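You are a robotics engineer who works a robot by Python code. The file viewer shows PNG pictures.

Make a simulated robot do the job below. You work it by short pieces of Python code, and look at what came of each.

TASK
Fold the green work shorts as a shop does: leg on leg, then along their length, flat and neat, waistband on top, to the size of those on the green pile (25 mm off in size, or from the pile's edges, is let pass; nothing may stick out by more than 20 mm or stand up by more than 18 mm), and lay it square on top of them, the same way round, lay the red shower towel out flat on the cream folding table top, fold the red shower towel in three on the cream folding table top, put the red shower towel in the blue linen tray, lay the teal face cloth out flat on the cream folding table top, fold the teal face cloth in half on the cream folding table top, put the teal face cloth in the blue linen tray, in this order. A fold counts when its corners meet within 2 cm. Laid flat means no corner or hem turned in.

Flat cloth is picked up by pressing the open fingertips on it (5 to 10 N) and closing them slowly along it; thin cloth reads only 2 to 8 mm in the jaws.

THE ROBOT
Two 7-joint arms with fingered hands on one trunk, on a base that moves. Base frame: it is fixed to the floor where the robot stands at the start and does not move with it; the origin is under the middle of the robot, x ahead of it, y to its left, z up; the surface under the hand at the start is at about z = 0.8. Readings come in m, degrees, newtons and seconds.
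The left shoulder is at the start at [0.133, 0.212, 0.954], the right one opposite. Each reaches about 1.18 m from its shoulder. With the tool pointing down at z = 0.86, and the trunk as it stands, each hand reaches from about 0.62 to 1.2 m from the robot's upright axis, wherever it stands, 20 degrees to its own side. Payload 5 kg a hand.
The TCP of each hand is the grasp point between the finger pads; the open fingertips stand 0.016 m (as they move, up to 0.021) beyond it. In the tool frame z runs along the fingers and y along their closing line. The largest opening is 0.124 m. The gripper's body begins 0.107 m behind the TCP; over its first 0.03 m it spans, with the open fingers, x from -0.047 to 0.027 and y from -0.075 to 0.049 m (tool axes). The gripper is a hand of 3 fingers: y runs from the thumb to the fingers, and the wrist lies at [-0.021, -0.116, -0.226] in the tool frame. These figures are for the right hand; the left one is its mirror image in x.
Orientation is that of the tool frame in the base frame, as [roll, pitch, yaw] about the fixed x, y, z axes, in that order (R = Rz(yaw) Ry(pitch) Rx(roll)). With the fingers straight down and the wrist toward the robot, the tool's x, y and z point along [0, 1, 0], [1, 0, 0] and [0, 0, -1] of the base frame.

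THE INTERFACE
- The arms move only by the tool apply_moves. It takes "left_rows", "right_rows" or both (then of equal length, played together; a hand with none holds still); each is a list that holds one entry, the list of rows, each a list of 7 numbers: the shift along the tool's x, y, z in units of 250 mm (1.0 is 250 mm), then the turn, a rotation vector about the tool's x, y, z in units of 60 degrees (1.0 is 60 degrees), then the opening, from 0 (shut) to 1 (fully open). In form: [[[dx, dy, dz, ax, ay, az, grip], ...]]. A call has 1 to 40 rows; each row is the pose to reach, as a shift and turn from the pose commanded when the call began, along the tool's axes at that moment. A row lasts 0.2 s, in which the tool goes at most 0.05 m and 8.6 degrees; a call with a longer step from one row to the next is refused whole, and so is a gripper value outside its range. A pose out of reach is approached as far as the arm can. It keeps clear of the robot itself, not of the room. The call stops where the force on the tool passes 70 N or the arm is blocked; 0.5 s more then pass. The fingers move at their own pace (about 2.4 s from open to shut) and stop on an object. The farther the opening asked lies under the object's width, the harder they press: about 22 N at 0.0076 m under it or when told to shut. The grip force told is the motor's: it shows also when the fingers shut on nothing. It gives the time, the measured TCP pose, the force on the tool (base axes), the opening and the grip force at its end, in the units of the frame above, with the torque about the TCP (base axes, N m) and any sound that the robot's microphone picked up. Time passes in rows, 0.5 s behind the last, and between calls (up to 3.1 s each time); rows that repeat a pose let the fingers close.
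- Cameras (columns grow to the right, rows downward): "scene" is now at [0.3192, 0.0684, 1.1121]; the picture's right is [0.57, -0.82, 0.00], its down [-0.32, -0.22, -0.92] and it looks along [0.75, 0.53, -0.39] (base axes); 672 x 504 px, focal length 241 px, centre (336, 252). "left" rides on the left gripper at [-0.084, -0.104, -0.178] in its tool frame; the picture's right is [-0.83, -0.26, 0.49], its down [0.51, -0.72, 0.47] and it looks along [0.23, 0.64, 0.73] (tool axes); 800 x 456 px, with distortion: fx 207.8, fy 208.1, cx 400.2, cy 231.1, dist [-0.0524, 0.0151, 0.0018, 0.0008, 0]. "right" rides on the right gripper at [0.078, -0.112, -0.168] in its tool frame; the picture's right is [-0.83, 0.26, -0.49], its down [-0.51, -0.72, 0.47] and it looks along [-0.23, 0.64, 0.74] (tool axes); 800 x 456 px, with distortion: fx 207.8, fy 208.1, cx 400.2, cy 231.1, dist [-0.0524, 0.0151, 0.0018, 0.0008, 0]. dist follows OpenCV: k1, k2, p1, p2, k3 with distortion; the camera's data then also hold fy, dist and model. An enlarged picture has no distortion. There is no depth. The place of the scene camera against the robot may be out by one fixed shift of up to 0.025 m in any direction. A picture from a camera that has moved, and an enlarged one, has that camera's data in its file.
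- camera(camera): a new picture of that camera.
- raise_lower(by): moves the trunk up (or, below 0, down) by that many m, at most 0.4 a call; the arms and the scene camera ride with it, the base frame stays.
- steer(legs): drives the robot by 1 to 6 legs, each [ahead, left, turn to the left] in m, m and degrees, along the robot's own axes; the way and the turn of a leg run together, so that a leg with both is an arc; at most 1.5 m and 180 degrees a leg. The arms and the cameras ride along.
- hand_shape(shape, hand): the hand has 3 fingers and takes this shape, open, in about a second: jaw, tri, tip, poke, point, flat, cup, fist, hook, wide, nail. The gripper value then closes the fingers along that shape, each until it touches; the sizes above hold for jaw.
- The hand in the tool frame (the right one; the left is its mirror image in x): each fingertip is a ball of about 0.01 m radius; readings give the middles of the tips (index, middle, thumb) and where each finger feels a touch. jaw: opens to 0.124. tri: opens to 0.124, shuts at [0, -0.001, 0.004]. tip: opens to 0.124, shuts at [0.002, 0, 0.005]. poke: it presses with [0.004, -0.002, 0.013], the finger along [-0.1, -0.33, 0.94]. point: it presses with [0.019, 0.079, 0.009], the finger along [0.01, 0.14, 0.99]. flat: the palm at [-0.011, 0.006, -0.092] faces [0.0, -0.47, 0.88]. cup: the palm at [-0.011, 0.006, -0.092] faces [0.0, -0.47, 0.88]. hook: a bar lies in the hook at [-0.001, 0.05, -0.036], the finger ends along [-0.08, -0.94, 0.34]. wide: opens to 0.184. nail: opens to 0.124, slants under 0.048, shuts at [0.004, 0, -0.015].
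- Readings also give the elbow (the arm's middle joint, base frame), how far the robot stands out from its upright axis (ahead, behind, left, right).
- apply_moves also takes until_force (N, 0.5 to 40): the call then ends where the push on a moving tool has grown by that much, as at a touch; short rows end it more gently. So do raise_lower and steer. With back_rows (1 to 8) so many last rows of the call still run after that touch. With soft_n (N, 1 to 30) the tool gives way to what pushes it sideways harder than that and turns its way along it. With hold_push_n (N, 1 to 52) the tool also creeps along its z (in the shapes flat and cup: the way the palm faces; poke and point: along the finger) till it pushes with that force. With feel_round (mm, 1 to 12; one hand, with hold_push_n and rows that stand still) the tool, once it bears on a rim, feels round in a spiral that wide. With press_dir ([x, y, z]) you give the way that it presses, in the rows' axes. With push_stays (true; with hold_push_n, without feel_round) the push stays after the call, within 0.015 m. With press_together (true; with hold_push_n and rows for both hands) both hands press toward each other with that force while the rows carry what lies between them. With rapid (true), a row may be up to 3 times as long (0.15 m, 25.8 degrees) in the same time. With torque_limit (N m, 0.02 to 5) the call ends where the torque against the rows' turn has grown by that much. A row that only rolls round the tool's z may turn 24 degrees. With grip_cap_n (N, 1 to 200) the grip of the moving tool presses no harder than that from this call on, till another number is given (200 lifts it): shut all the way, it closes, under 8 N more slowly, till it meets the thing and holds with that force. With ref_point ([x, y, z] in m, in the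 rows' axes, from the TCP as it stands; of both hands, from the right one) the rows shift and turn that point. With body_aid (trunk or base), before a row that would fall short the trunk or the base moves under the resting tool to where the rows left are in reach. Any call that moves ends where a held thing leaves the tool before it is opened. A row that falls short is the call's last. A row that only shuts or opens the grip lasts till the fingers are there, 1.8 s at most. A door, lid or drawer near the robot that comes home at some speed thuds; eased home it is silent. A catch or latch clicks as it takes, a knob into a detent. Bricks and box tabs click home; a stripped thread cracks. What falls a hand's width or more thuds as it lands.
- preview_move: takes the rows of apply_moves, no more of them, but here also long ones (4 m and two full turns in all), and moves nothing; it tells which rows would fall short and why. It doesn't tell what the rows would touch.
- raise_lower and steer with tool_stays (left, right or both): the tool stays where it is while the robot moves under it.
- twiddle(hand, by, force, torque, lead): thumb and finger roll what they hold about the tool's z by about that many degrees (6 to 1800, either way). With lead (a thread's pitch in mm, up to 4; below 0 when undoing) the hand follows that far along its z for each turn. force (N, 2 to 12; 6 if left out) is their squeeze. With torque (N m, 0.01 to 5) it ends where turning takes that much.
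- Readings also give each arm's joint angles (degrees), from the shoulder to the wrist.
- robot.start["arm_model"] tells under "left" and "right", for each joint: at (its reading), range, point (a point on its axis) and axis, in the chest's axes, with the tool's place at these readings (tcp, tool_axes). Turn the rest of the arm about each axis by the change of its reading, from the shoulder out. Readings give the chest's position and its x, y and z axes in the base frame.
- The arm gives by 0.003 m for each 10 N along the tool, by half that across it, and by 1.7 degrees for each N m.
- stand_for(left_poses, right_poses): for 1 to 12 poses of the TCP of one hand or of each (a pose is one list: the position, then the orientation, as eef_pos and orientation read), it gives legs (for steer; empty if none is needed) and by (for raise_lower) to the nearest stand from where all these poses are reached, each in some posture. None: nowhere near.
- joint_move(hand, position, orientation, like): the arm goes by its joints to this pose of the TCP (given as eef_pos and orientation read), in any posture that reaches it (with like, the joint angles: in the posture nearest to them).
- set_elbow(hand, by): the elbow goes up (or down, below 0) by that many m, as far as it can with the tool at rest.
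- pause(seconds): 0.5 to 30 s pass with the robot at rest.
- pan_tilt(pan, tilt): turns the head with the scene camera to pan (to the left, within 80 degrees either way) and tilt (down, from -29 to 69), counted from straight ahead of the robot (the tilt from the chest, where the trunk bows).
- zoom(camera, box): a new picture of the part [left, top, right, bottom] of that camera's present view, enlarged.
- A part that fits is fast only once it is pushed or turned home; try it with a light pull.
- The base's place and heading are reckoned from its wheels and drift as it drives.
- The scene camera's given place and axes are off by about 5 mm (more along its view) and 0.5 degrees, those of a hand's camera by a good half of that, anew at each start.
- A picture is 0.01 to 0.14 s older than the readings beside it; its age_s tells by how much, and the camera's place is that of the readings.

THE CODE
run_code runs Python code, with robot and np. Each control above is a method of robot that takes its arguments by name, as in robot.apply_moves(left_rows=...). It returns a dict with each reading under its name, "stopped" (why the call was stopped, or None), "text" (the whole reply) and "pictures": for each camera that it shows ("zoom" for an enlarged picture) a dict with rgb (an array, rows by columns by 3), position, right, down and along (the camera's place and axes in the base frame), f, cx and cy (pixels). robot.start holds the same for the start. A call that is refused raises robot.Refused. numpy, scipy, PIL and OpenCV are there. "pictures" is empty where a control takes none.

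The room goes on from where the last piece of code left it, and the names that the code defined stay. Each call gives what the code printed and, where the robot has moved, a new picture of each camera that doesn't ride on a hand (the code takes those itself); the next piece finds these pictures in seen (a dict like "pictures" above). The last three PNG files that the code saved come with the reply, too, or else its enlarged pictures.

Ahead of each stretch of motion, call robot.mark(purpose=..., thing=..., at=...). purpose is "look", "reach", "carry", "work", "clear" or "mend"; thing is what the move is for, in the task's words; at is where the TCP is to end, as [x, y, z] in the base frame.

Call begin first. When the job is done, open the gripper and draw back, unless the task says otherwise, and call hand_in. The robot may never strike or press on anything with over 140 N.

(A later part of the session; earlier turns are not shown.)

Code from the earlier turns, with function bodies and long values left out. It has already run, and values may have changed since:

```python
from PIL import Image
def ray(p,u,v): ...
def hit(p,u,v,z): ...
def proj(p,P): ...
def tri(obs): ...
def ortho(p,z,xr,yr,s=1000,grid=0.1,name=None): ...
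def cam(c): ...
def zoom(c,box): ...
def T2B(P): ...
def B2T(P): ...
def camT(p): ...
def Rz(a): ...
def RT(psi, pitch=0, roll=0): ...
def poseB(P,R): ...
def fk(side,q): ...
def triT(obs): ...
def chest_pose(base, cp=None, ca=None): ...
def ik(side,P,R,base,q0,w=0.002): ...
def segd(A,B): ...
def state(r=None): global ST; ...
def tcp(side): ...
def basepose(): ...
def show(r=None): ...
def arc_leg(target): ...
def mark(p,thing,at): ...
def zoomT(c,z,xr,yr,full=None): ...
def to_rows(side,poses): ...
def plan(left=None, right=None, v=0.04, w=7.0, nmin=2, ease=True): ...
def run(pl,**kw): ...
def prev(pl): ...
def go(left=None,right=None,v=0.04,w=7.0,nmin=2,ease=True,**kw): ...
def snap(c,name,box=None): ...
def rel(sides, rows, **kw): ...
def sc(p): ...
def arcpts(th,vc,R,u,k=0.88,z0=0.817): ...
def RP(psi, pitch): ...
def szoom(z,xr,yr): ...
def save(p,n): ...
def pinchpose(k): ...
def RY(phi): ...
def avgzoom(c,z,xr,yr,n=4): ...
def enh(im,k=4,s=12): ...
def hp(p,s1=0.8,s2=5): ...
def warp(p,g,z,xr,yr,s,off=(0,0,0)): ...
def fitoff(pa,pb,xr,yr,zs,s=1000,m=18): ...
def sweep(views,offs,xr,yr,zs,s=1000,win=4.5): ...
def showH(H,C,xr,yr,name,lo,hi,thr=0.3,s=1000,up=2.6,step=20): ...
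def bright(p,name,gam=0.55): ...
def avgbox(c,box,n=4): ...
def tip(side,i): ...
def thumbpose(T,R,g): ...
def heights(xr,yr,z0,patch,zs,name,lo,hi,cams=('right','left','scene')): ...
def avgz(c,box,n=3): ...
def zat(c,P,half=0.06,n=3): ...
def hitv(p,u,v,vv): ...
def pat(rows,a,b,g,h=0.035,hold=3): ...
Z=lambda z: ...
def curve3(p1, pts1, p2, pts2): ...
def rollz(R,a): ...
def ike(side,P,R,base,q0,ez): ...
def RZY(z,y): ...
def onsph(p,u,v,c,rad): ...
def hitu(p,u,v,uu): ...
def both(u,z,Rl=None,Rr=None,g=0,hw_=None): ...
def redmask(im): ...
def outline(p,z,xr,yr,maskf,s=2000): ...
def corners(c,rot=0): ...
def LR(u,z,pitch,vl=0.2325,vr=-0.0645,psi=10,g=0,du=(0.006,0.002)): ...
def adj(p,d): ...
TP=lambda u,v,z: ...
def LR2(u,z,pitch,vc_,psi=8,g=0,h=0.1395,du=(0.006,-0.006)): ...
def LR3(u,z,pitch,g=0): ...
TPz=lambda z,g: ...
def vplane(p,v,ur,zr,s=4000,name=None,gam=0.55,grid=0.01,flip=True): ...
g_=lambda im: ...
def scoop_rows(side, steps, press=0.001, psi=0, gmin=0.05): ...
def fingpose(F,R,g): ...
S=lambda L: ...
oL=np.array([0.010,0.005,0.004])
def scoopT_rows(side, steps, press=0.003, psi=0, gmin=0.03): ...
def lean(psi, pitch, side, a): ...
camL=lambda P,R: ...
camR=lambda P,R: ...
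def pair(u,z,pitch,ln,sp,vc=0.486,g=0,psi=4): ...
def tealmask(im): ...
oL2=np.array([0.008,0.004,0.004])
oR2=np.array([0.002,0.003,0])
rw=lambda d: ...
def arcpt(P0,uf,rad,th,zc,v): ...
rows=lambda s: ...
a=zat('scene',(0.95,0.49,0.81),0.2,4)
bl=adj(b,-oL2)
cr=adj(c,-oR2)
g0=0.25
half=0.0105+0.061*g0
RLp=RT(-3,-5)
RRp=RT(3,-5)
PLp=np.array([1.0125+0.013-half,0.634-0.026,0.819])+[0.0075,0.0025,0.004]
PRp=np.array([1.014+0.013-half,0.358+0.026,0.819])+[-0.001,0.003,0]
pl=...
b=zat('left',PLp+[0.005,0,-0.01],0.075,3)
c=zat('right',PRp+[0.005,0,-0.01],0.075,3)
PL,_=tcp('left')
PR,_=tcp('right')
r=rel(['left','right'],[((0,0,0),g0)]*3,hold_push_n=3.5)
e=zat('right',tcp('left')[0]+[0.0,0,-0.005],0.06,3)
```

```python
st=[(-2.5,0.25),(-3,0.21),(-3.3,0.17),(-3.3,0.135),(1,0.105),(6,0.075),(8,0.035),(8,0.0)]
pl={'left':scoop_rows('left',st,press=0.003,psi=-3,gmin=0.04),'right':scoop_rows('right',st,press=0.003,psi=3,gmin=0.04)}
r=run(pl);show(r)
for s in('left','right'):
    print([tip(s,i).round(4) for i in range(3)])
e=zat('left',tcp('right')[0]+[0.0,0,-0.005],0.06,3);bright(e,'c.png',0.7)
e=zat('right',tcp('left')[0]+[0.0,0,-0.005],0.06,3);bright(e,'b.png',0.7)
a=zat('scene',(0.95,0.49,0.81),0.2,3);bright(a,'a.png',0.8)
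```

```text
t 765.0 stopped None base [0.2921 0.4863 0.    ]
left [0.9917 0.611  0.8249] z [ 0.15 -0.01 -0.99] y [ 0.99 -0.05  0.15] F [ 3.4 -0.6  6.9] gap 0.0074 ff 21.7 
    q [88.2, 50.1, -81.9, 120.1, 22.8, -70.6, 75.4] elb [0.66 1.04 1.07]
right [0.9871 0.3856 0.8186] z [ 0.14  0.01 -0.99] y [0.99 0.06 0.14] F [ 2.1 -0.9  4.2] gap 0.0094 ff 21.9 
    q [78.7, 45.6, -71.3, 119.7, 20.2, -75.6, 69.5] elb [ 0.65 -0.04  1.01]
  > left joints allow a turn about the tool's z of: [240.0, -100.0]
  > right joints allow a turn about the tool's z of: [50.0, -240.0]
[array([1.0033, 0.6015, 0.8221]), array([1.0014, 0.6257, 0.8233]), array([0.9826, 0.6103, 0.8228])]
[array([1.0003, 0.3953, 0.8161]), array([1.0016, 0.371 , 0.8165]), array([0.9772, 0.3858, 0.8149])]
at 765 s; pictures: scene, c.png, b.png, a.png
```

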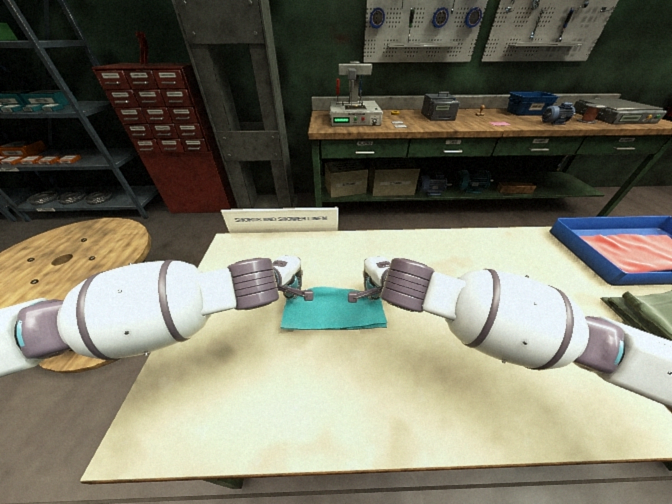

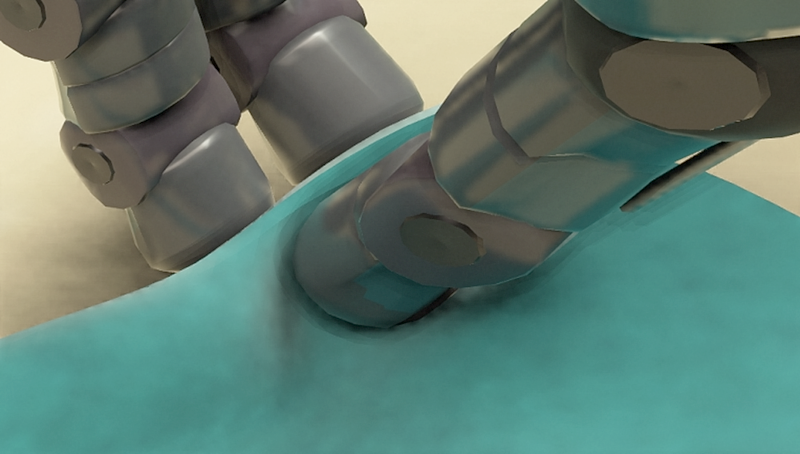

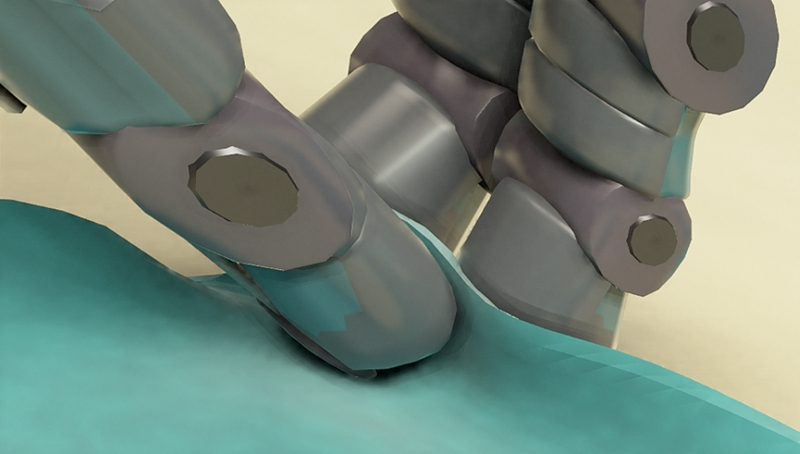

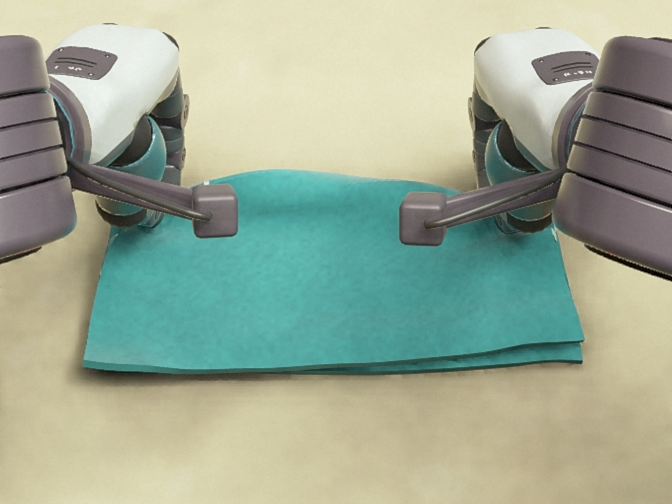

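```python
PL,RL0=tcp('left');PR,RR0=tcp('right')
mark('carry','teal face cloth',(1.03,0.385,1.04))
def both(u,z,p,ln,dsp=0): return ((u+0.005,PL[1]+dsp/2,z+0.004),lean(-3,p,'left',ln),0),((u,PR[1]-dsp/2,z),lean(3,p,'right',ln),0)
W=[both(0.985,0.835,7,0),both(0.965,0.895,3,3),both(0.975,0.97,0,5),both(1.03,1.04,0,6)]
r=go(left=[w[0] for w in W],right=[w[1] for w in W],v=0.025);show(r)
a=zat('scene',(1.03,0.495,0.98),0.18,1);bright(a,'a.png',0.6)
b=zat('left',(1.03,0.50,0.97),0.17,1);bright(b,'b.png',0.6)
c=zat('right',(1.03,0.49,0.97),0.17,1);bright(c,'c.png',0.6)
```

```text
t 768.0 stopped None base [0.292  0.4863 0.1   ]
left [1.0344 0.6113 1.0411] z [-0.01 -0.1  -0.99] y [ 1.   -0.05  0.  ] F [ 0.  -0.5  0.4] gap 0.0025 ff 22.2 
    q [105.4, 48.9, -70.8, 114.9, 57.0, -79.4, 62.8] elb [0.7  1.04 1.17]
right [1.0293 0.3858 1.0387] z [ 0.    0.11 -0.99] y [1.   0.05 0.01] F [ 0.2 -0.6 -0.2] gap 0.0086 ff 22.6 
    q [96.1, 43.6, -59.6, 115.7, 51.4, -86.8, 61.0] elb [ 0.72 -0.03  1.11]
  > left joints allow a turn about the tool's z of: [220.0, -120.0]
  > right joints allow a turn about the tool's z of: [140.0, -220.0]
at 770 s; pictures: scene, a.png, b.png, c.png
```

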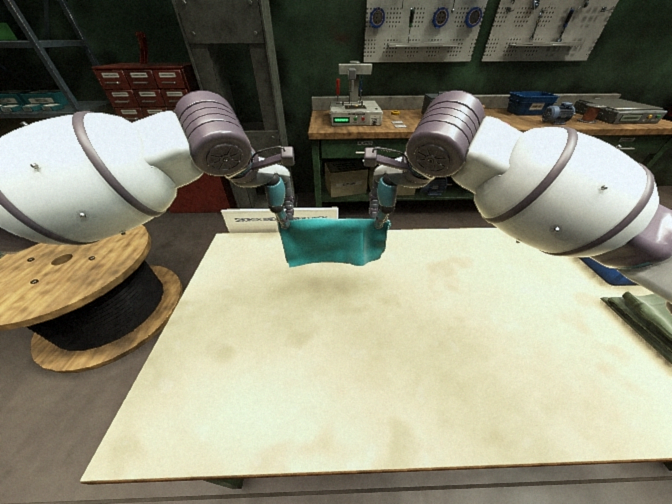

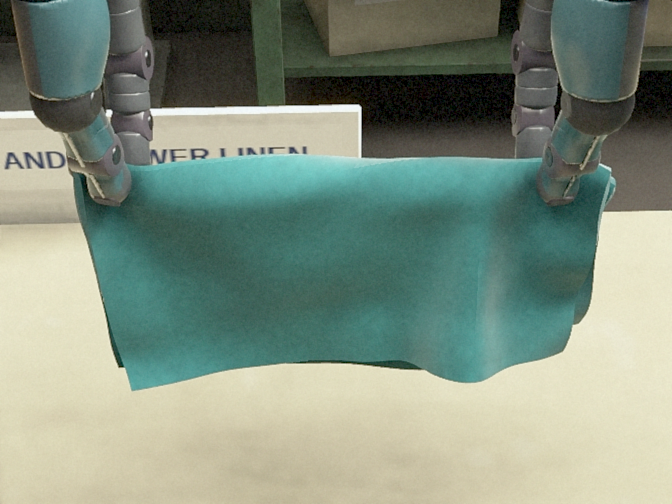

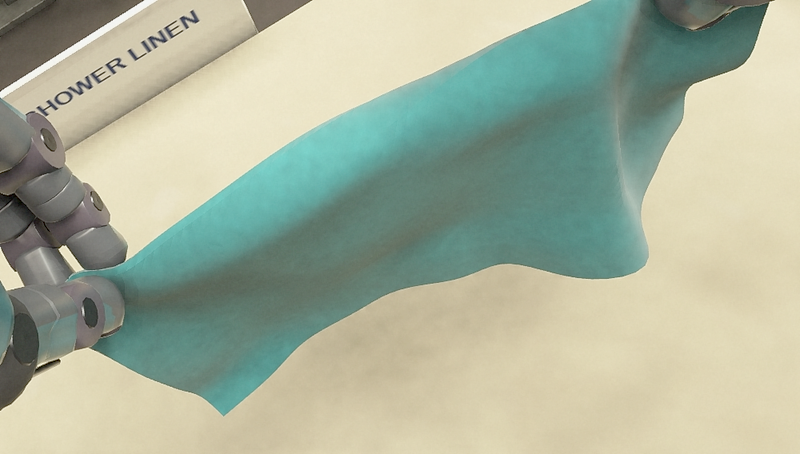

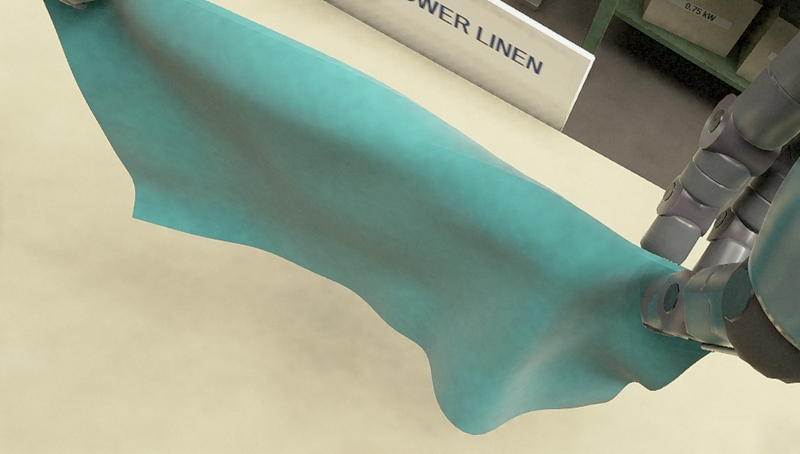

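```python
mark('carry','teal face cloth',(1.04,-0.665,1.04))
r=robot.steer(legs=[arc_leg((0.283,-0.572,1.0))]);show(r)
a=zat('scene',(1.10,-0.55,0.89),0.3,1);bright(a,'a.png',0.7)
b=camT(cam('left'));bright(b,'b.png',0.7)
c=camT(cam('right'));bright(c,'c.png',0.7)
```

```text
t 779.3 stopped None base [ 0.2858 -0.5676  1.2   ]
left [ 1.0198 -0.4255  1.0401] z [-0.   -0.1  -0.99] y [ 1.   -0.03  0.  ] F [ 0.  -0.5  0.1] gap 0.0025 ff 22.0 
    q [105.4, 48.9, -70.8, 114.9, 56.9, -79.3, 62.8] elb [ 0.68 -0.01  1.17]
right [ 1.02   -0.6512  1.0385] z [ 0.    0.11 -0.99] y [1.   0.07 0.01] F [ 0.  -0.8  0. ] gap 0.0086 ff 22.1 
    q [96.1, 43.6, -59.6, 115.7, 51.3, -86.8, 61.0] elb [ 0.72 -1.08  1.11]
at 780 s; pictures: scene, a.png, b.png, c.png
```

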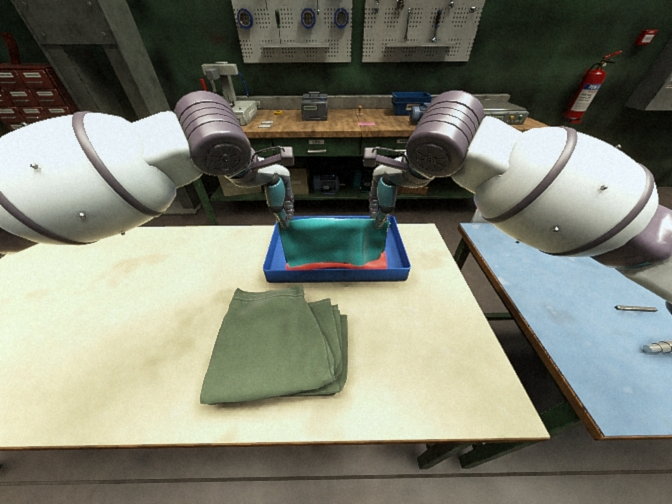

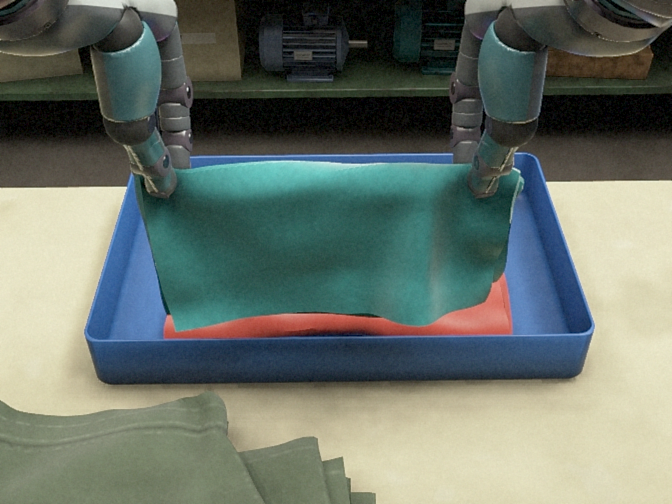

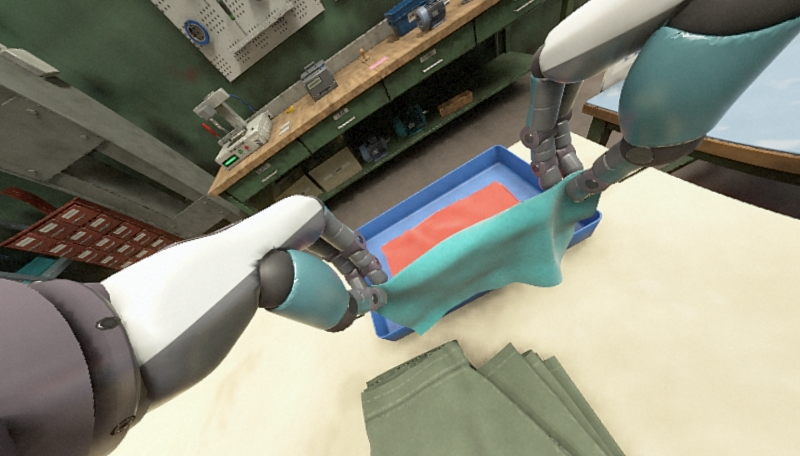

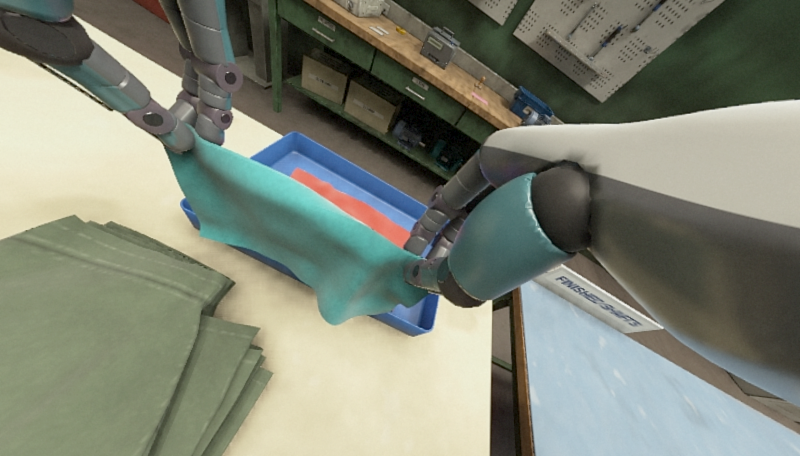

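```python
print([hit(a,x,y,0.86).round(3) for x,y in((84,335),(110,343),(570,337),(595,325),(525,153),(200,156))])
print('towel',[hit(a,x,y,0.815).round(3) for x,y in((165,325),(511,320),(507,275))])
bl=adj(b,-oL2);cr=adj(c,-oR2)
print('towel L cam',[hit(bl,x,y,0.815).round(3) for x,y in((382,245),(497,182),(520,202))],'R cam',[hit(cr,x,y,0.815).round(3) for x,y in((298,169),)])
print('BL',tri([(a,177,332),(bl,424,334),(cr,200,237)]),'flute',tri([(a,425,326),(bl,558,284),(cr,333,325)]))
```

```text
[array([ 1.021, -0.337,  0.86 ]), array([ 1.013, -0.361,  0.86 ]), array([ 1.028, -0.75 ,  0.86 ]), array([ 1.043, -0.775,  0.86 ]), array([ 1.309, -0.753,  0.86 ]), array([ 1.295, -0.397,  0.86 ])]
towel [array([ 1.079, -0.39 ,  0.815]), array([ 1.093, -0.715,  0.815]), array([ 1.157, -0.72 ,  0.815])]
towel L cam [array([ 1.243, -0.386,  0.815]), array([ 1.241, -0.709,  0.815]), array([ 1.161, -0.711,  0.815])] R cam [array([ 1.232, -0.387,  0.815])]
BL (array([ 0.9841, -0.4312,  0.9033]), [0.0027, 0.0028, 0.0006]) flute (array([ 0.9625, -0.617 ,  0.9346]), [0.0019, 0.003, 0.0019])
at 780 s; pictures: none, as the robot has not moved
```

```python
PL,RL0=tcp('left');PR,RR0=tcp('right');print(PL,PR)
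def both(u,z,p,ln,dv): return ((u,PL[1]+dv+0.002,z+0.003),lean(-2,p,'left',ln),0),((u+0.001,PR[1]+dv-0.002,z),lean(4,p,'right',ln),0)
mark('carry','teal face cloth',(1.205,-0.662,0.86))
W=[both(1.032,0.985,0,6,-0.006),both(1.06,0.955,-2,6,-0.009),both(1.12,0.915,-5,5,-0.009),both(1.17,0.878,-7,4,-0.009),both(1.203,0.862,-8,3,-0.009)]
pl=plan(left=[w[0] for w in W],right=[w[1] for w in W],v=0.018);r=prev(pl)
r=run(pl);show(r)
a=zat('scene',(1.15,-0.55,0.83),0.22,3);bright(a,'a.png',0.7)
b=zat('left',(1.16,-0.60,0.83),0.18,2);bright(b,'b.png',0.7)
c=zat('right',(1.16,-0.50,0.83),0.18,2);bright(c,'c.png',0.7)
```

```text
[ 1.0198 -0.4255  1.0401] [ 1.02   -0.6512  1.0385]
rows 17 every row is in reach
left fingertips at the last pose, as now bent (base frame): [[1.29, -0.012, 0.859], [1.28, 0.01, 0.86], [1.27, -0.01, 0.864]]
right fingertips at the last pose, as now bent (base frame): [[1.362, -0.21, 0.857], [1.372, -0.233, 0.856], [1.345, -0.227, 0.862]]
t 783.5 stopped None base [ 0.2858 -0.5677  1.2   ]
left [ 1.2033 -0.4339  0.8655] z [-0.14 -0.05 -0.99] y [ 0.99 -0.04 -0.14] F [-0.2 -2.   0.5] gap 0.0024 ff 21.9 
    q [100.3, 29.8, -76.0, 73.0, 57.5, -65.9, 42.3] elb [ 0.76 -0.14  1.11]
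right [ 1.2035 -0.6631  0.8618] z [-0.14  0.04 -0.99] y [ 0.99  0.08 -0.14] F [0.1 0.7 0. ] gap 0.0082 ff 22.0 
    q [93.9, 28.4, -65.4, 74.1, 50.5, -71.0, 39.9] elb [ 0.77 -0.97  1.07]
  > left joints allow a turn about the tool's z of: [80.0, -100.0]
  > right joints allow a turn about the tool's z of: [100.0, -90.0]
at 784 s; pictures: scene, a.png, b.png, c.png
```

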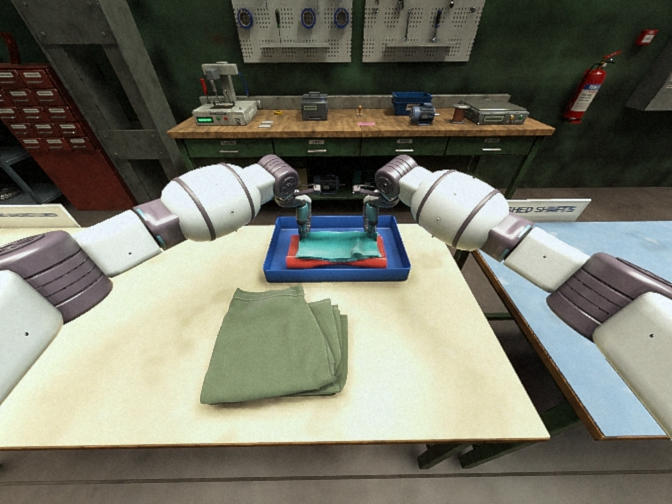

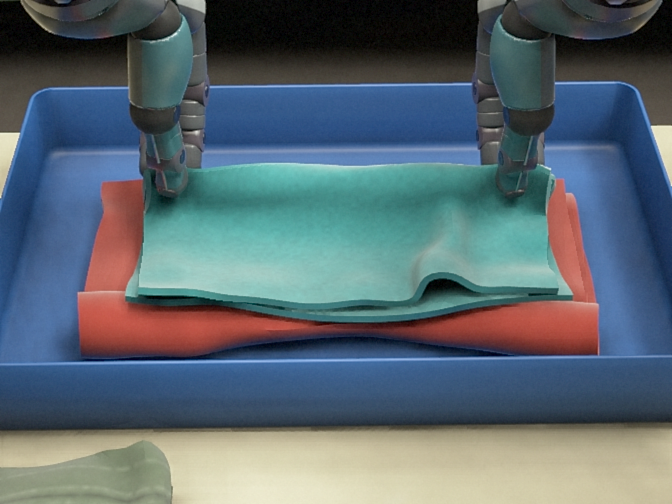

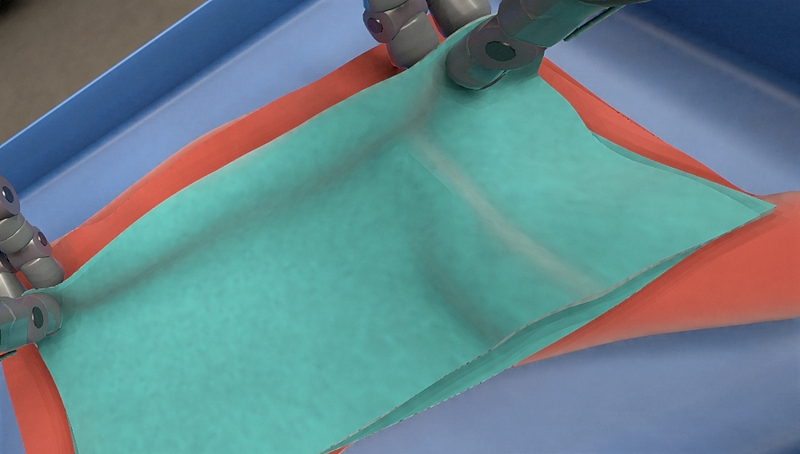

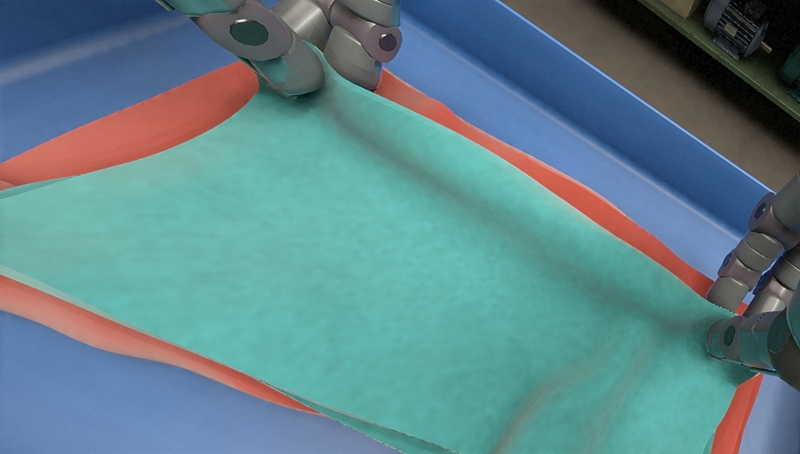

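```python
mark('clear','teal face cloth',(1.23,-0.70,0.91))
rows=lambda s:[((0.003,0,-0.002),0.0),((0.005,0,-0.003),0.12),((0.008,0,-0.003),0.22),((0.012,0,-0.002),0.32),((0.018,0,0.0),0.42),((0.023,0,0.006),0.45),((0.026,s*0.003,0.018),0.45),((0.026,s*0.012,0.036),0.45),((0.024,s*0.03,0.05),0.45)]
r=rel(['left','right'],{'left':rows(1),'right':rows(-1)});show(r)
a=zat('scene',(1.15,-0.55,0.83),0.22,4);bright(a,'a.png',0.7)
b=zat('left',(1.16,-0.58,0.83),0.2,2);bright(b,'b.png',0.7)
c=zat('right',(1.16,-0.52,0.83),0.2,2);bright(c,'c.png',0.7)
```

```text
t 786.5 stopped None base [ 0.2858 -0.5677  1.2   ]
left [ 1.2274 -0.4038  0.9157] z [-0.14 -0.05 -0.99] y [ 0.99 -0.04 -0.14] F [ 0.1 -0.   0.2] gap 0.0534 ff 0.1 
    q [103.6, 30.0, -74.4, 69.2, 61.2, -67.6, 37.0] elb [ 0.77 -0.14  1.14]
right [ 1.2272 -0.6928  0.9127] z [-0.14  0.04 -0.99] y [ 0.99  0.08 -0.13] F [ 0.3 -0.7  0.1] gap 0.0548 ff 0.0 
    q [97.6, 29.0, -64.0, 70.9, 53.9, -72.7, 35.4] elb [ 0.78 -0.97  1.1 ]
  > left joints allow a turn about the tool's z of: [80.0, -100.0]
  > right joints allow a turn about the tool's z of: [100.0, -80.0]
at 787 s; pictures: scene, a.png, b.png, c.png
```

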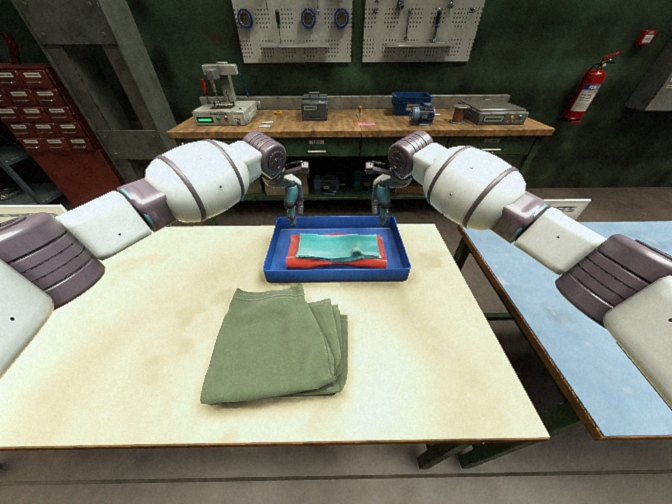

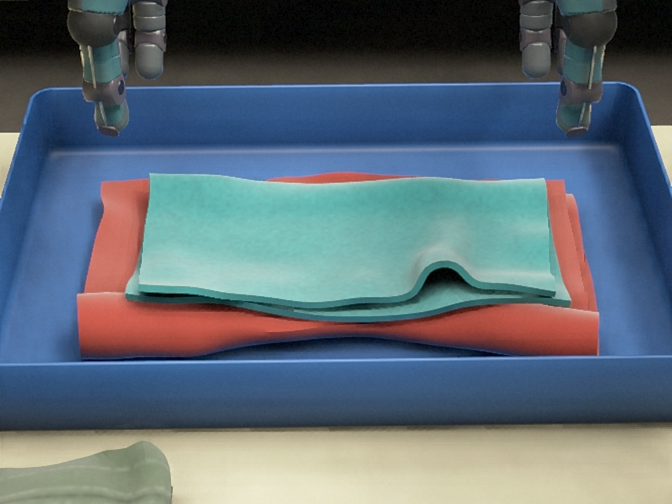

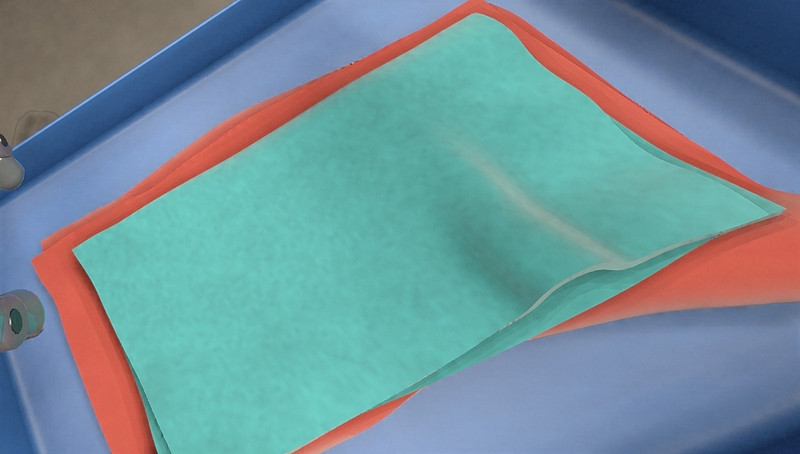

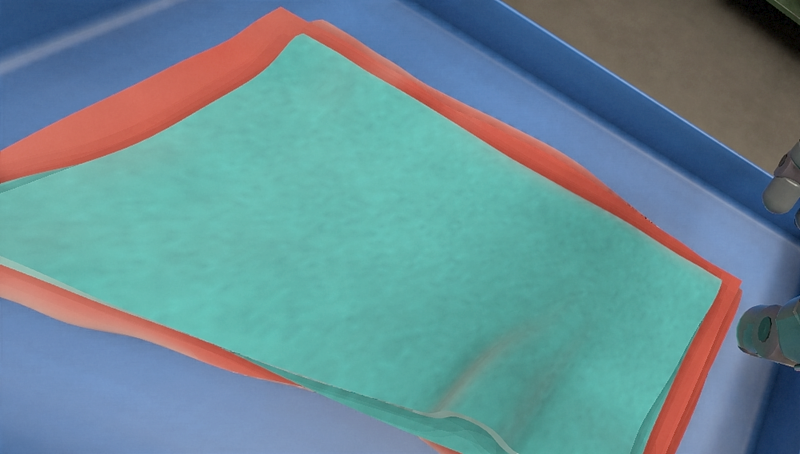

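```python
aR=zat('scene',(1.10,-0.67,0.835),0.07,5);bright(aR,'a.png',0.7)
bR=zat('left',(1.09,-0.68,0.835),0.06,5);bright(bR,'b.png',0.7)
cR=zat('right',(1.09,-0.68,0.835),0.07,5);bright(cR,'c.png',0.7)
```

```text
at 787 s; pictures: a.png, b.png, c.png
```

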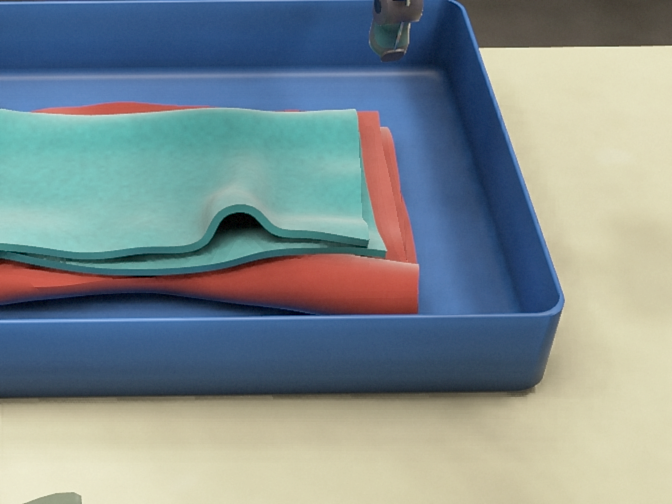

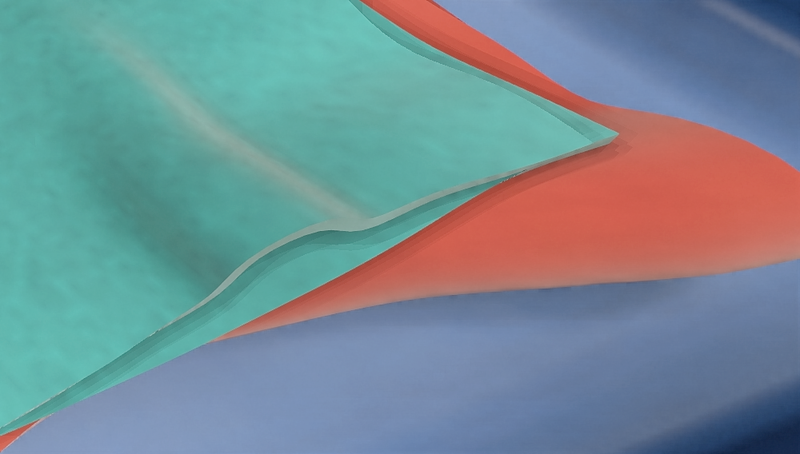

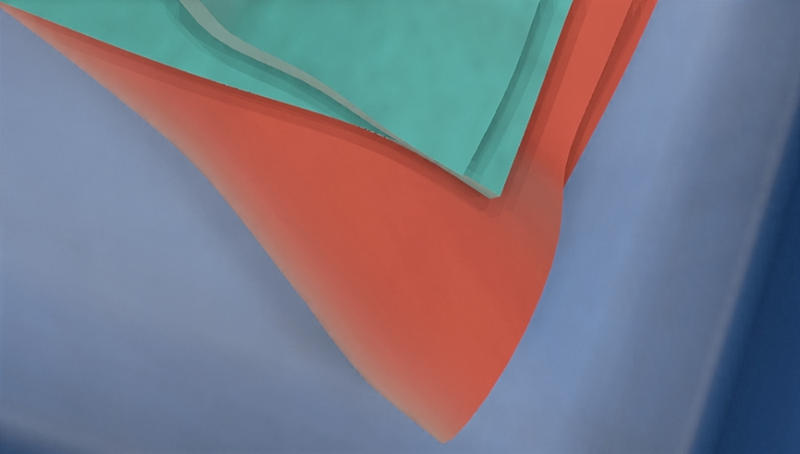

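```python
aL=zat('scene',(1.09,-0.42,0.835),0.07,5);bright(aL,'a.png',0.7)
bL=zat('left',(1.09,-0.42,0.835),0.07,5);bright(bL,'b.png',0.7)
cL=zat('right',(1.09,-0.42,0.835),0.06,5);bright(cL,'c.png',0.7)
```

```text
at 787 s; pictures: a.png, b.png, c.png
```

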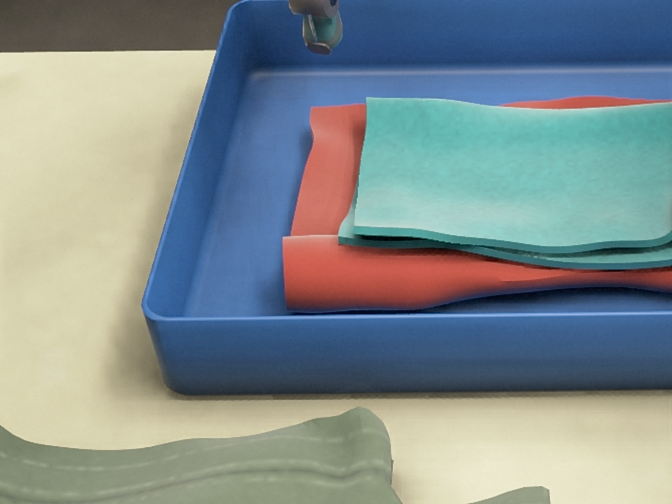

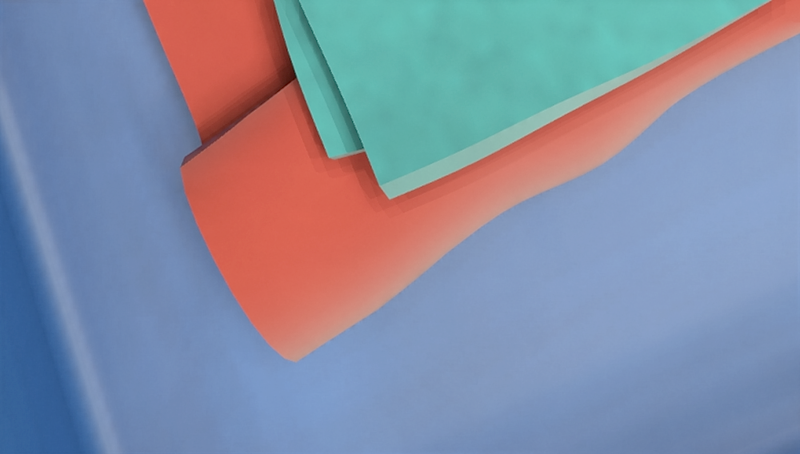

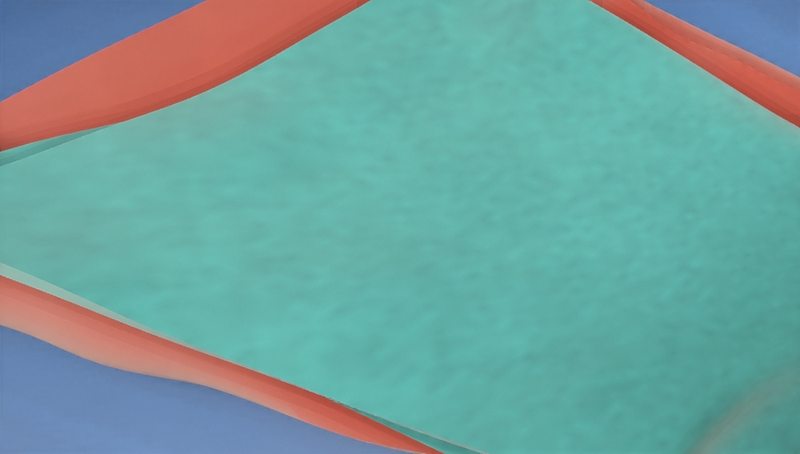

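```python
bl=adj(bL,-oL2)
print('teal L up',tri([(aL,355,230),(bl,381,186)]),'low',tri([(aL,339,238),(bl,329,157)]),'shoulder',tri([(aL,283,238),(bl,181,165)]))
cr=adj(cR,-oR2);bl2=adj(bR,-oL2)
print('teal R up',tri([(aR,368,241),(cr,466,172)]),'low',tri([(aR,386,252),(cr,501,195),(bl2,620,132)]))
mark('look','red shower towel',(1.25,-0.81,0.925))
r=go(left=[((1.235,-0.34,0.925),RT(-30,12),0.38),((1.245,-0.28,0.92),RT(-53,27),0.34)],right=[((1.235,-0.755,0.925),RT(32,12),0.38),((1.25,-0.812,0.925),RT(55,26),0.34)],v=0.035);show(r)
b=zat('left',(1.14,-0.395,0.825),0.17,5);bright(b,'b.png',0.5)
c=zat('right',(1.14,-0.71,0.825),0.17,5);bright(c,'c.png',0.5)
vplane(adj(b,-oL),-0.39,(1.02,1.29),(0.785,0.88),name='d.png',gam=0.4)
```

```text
teal L up (array([ 1.0921, -0.4306,  0.8493]), [0.0007, 0.0007]) low (array([ 1.0966, -0.4205,  0.839 ]), [0.0005, 0.0005]) shoulder (array([ 1.1029, -0.3891,  0.8321]), [0.0003, 0.0003])
teal R up (array([ 1.1   , -0.6865,  0.8435]), [0.0004, 0.0004]) low (array([ 1.0991, -0.6959,  0.8349]), [0.0012, 0.0017, 0.0022])
t 789.8 stopped None base [ 0.2858 -0.5677  1.2   ]
left [ 1.2448 -0.2789  0.9188] z [ 0.28 -0.36 -0.89] y [ 0.54 -0.71  0.46] F [-0.2 -0.  -0.2] gap 0.0432 ff 0.1 
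    q [88.5, 38.8, -51.0, 56.9, 113.9, -51.9, -63.1] elb [ 0.7  -0.07  1.06]
right [ 1.2504 -0.8126  0.9252] z [ 0.25  0.36 -0.9 ] y [0.52 0.74 0.44] F [-0.1  0.   0.3] gap 0.0433 ff 0.1 
    q [85.7, 37.7, -44.1, 59.4, 105.9, -54.6, -58.4] elb [ 0.71 -1.04  1.04]
  > left joints allow a turn about the tool's z of: [40.0, -30.0]
  > right joints allow a turn about the tool's z of: [200.0, -50.0]
at 790 s; pictures: scene, b.png, c.png, d.png
```

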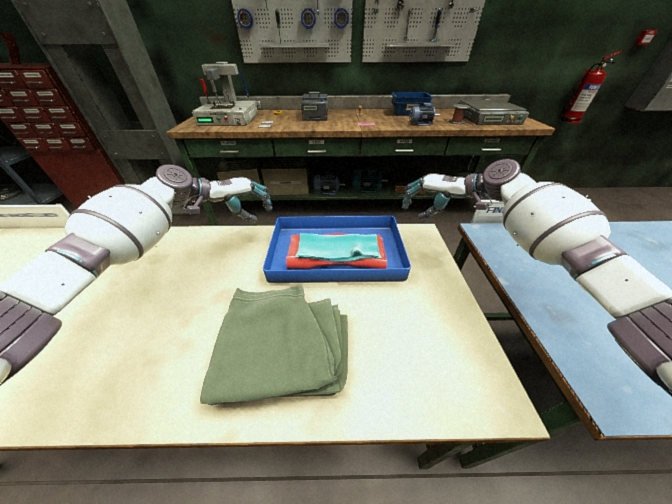

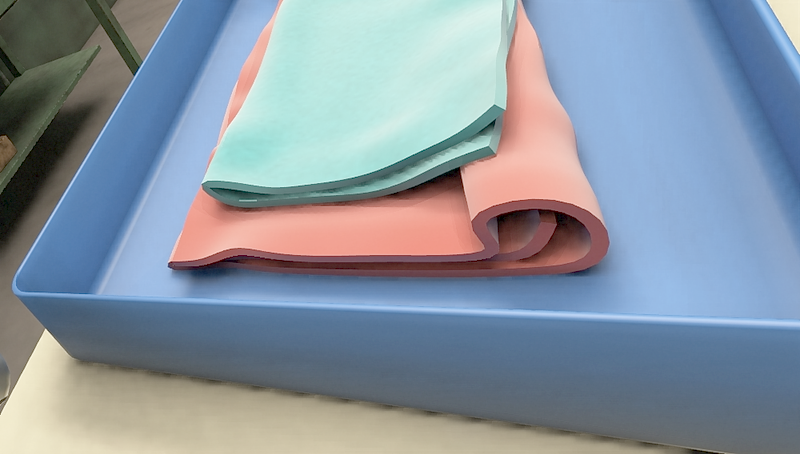

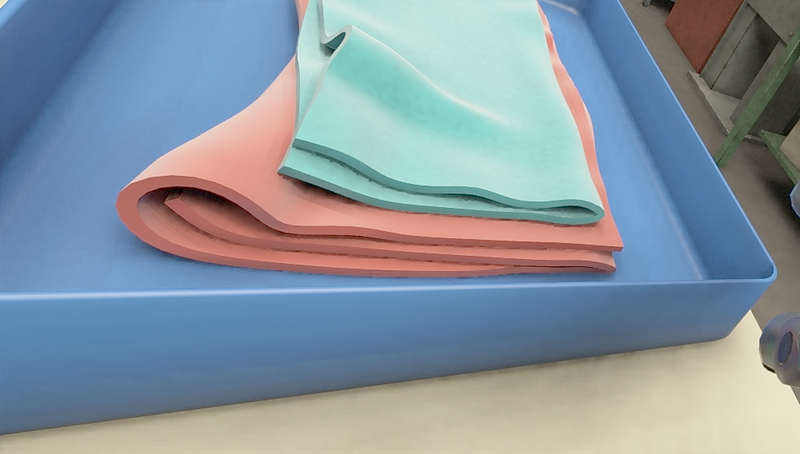

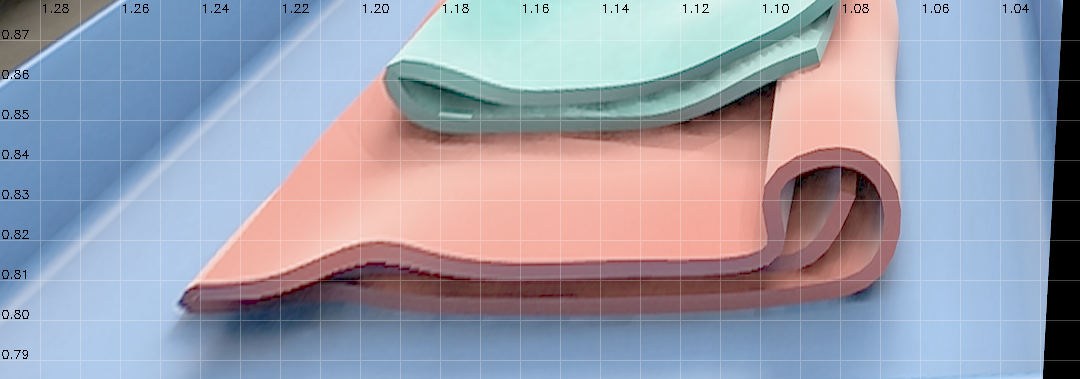

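```python
Rt=RT(-8,14);g=0.36
T=np.array([1.117,-0.400,0.836])+oL2
mark('mend','red shower towel',thumbpose(T+[-0.045,0,-0.002],Rt,g)[0])
r=go(left=[((1.195,-0.345,0.915),RT(-25,18),g),thumbpose(T+[0.002,0.003,0.03],Rt,g),thumbpose(T,Rt,g)],v=0.03);show(r)
print([tip('left',i).round(4) for i in range(3)])
b=zat('left',T+[-0.01,-0.005,-0.005],0.07,3);bright(b,'b.png',0.6)
c=zat('right',T+[-0.01,-0.005,-0.005],0.07,3);bright(c,'c.png',0.6)
```

```text
t 792.8 stopped None base [ 0.2858 -0.5677  1.2   ]
left [ 1.155  -0.4007  0.8523] z [ 0.23 -0.03 -0.97] y [ 0.96 -0.14  0.24] F [-0.1 -0.1  0. ] gap 0.0442 ff 0.1 
    q [86.4, 42.2, -68.7, 95.8, 30.0, -54.4, 51.5] elb [ 0.67 -0.05  1.05]
right [ 1.2503 -0.8127  0.9251] z [ 0.25  0.36 -0.9 ] y [0.52 0.74 0.44] F [-0.1 -0.2  0.1] gap 0.0433 ff 0.1 
    q [85.7, 37.8, -44.1, 59.5, 105.9, -54.6, -58.4] elb [ 0.71 -1.04  1.04]
  > left joints allow a turn about the tool's z of: [200.0, -140.0]
[array([ 1.184 , -0.4134,  0.8551]), array([ 1.1894, -0.3912,  0.8547]), array([ 1.125 , -0.3961,  0.8411])]
at 793 s; pictures: scene, b.png, c.png
```

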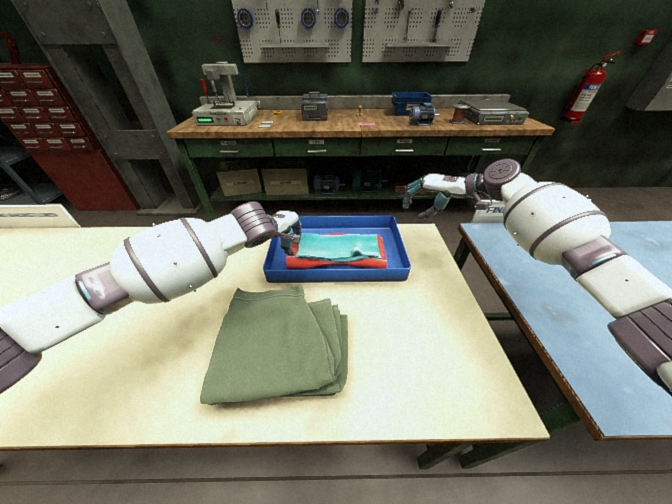

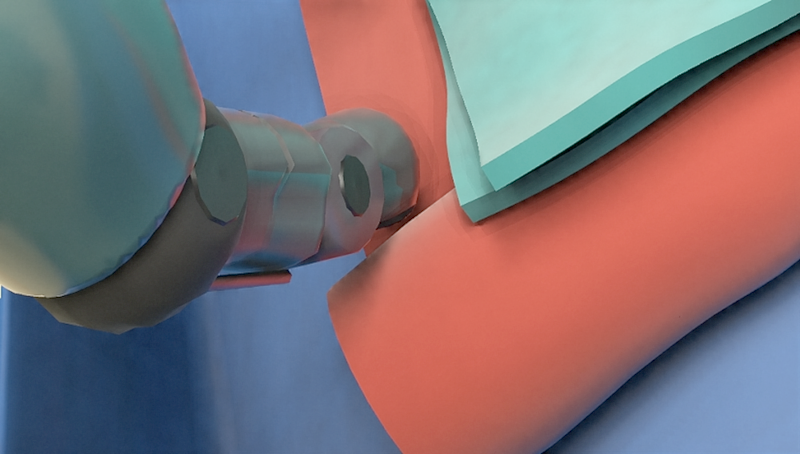

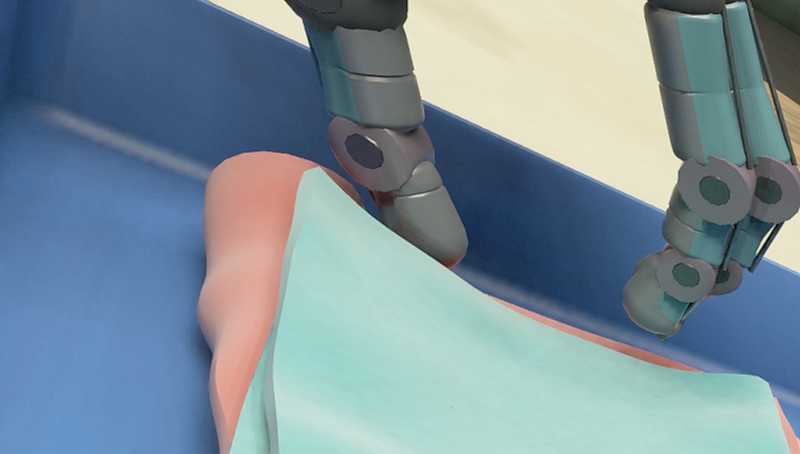

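```python
r=rel(['left'],[((-0.005*k,-0.0003*k,-0.0002*k),g) for k in range(1,8)])
show(r);print(tip('left',2))
b=zat('left',T+[-0.035,-0.01,-0.01],0.08,3);bright(b,'b.png',0.6)
c=zat('right',T+[-0.03,-0.02,-0.005],0.08,3);bright(c,'c.png',0.6)
a=zat('scene',(1.12,-0.50,0.83),0.16,3);bright(a,'a.png',0.7)
```

```text
t 794.5 stopped None base [ 0.2858 -0.5677  1.2   ]
left [ 1.1199 -0.4018  0.8512] z [ 0.24 -0.03 -0.97] y [ 0.96 -0.14  0.24] F [-0.1 -0.1 -0.1] gap 0.0442 ff 0.1 
    q [84.9, 44.9, -69.0, 101.7, 28.0, -56.4, 54.6] elb [ 0.65 -0.03  1.05]
right [ 1.2502 -0.8127  0.9252] z [ 0.25  0.36 -0.9 ] y [0.52 0.74 0.44] F [ 0.1 -0.1  0.2] gap 0.0433 ff 0.1 
    q [85.7, 37.8, -44.1, 59.5, 105.9, -54.6, -58.4] elb [ 0.71 -1.04  1.04]
  > left joints allow a turn about the tool's z of: [210.0, -130.0]
[ 1.09   -0.3972  0.8399]
at 795 s; pictures: scene, b.png, c.png, a.png
```

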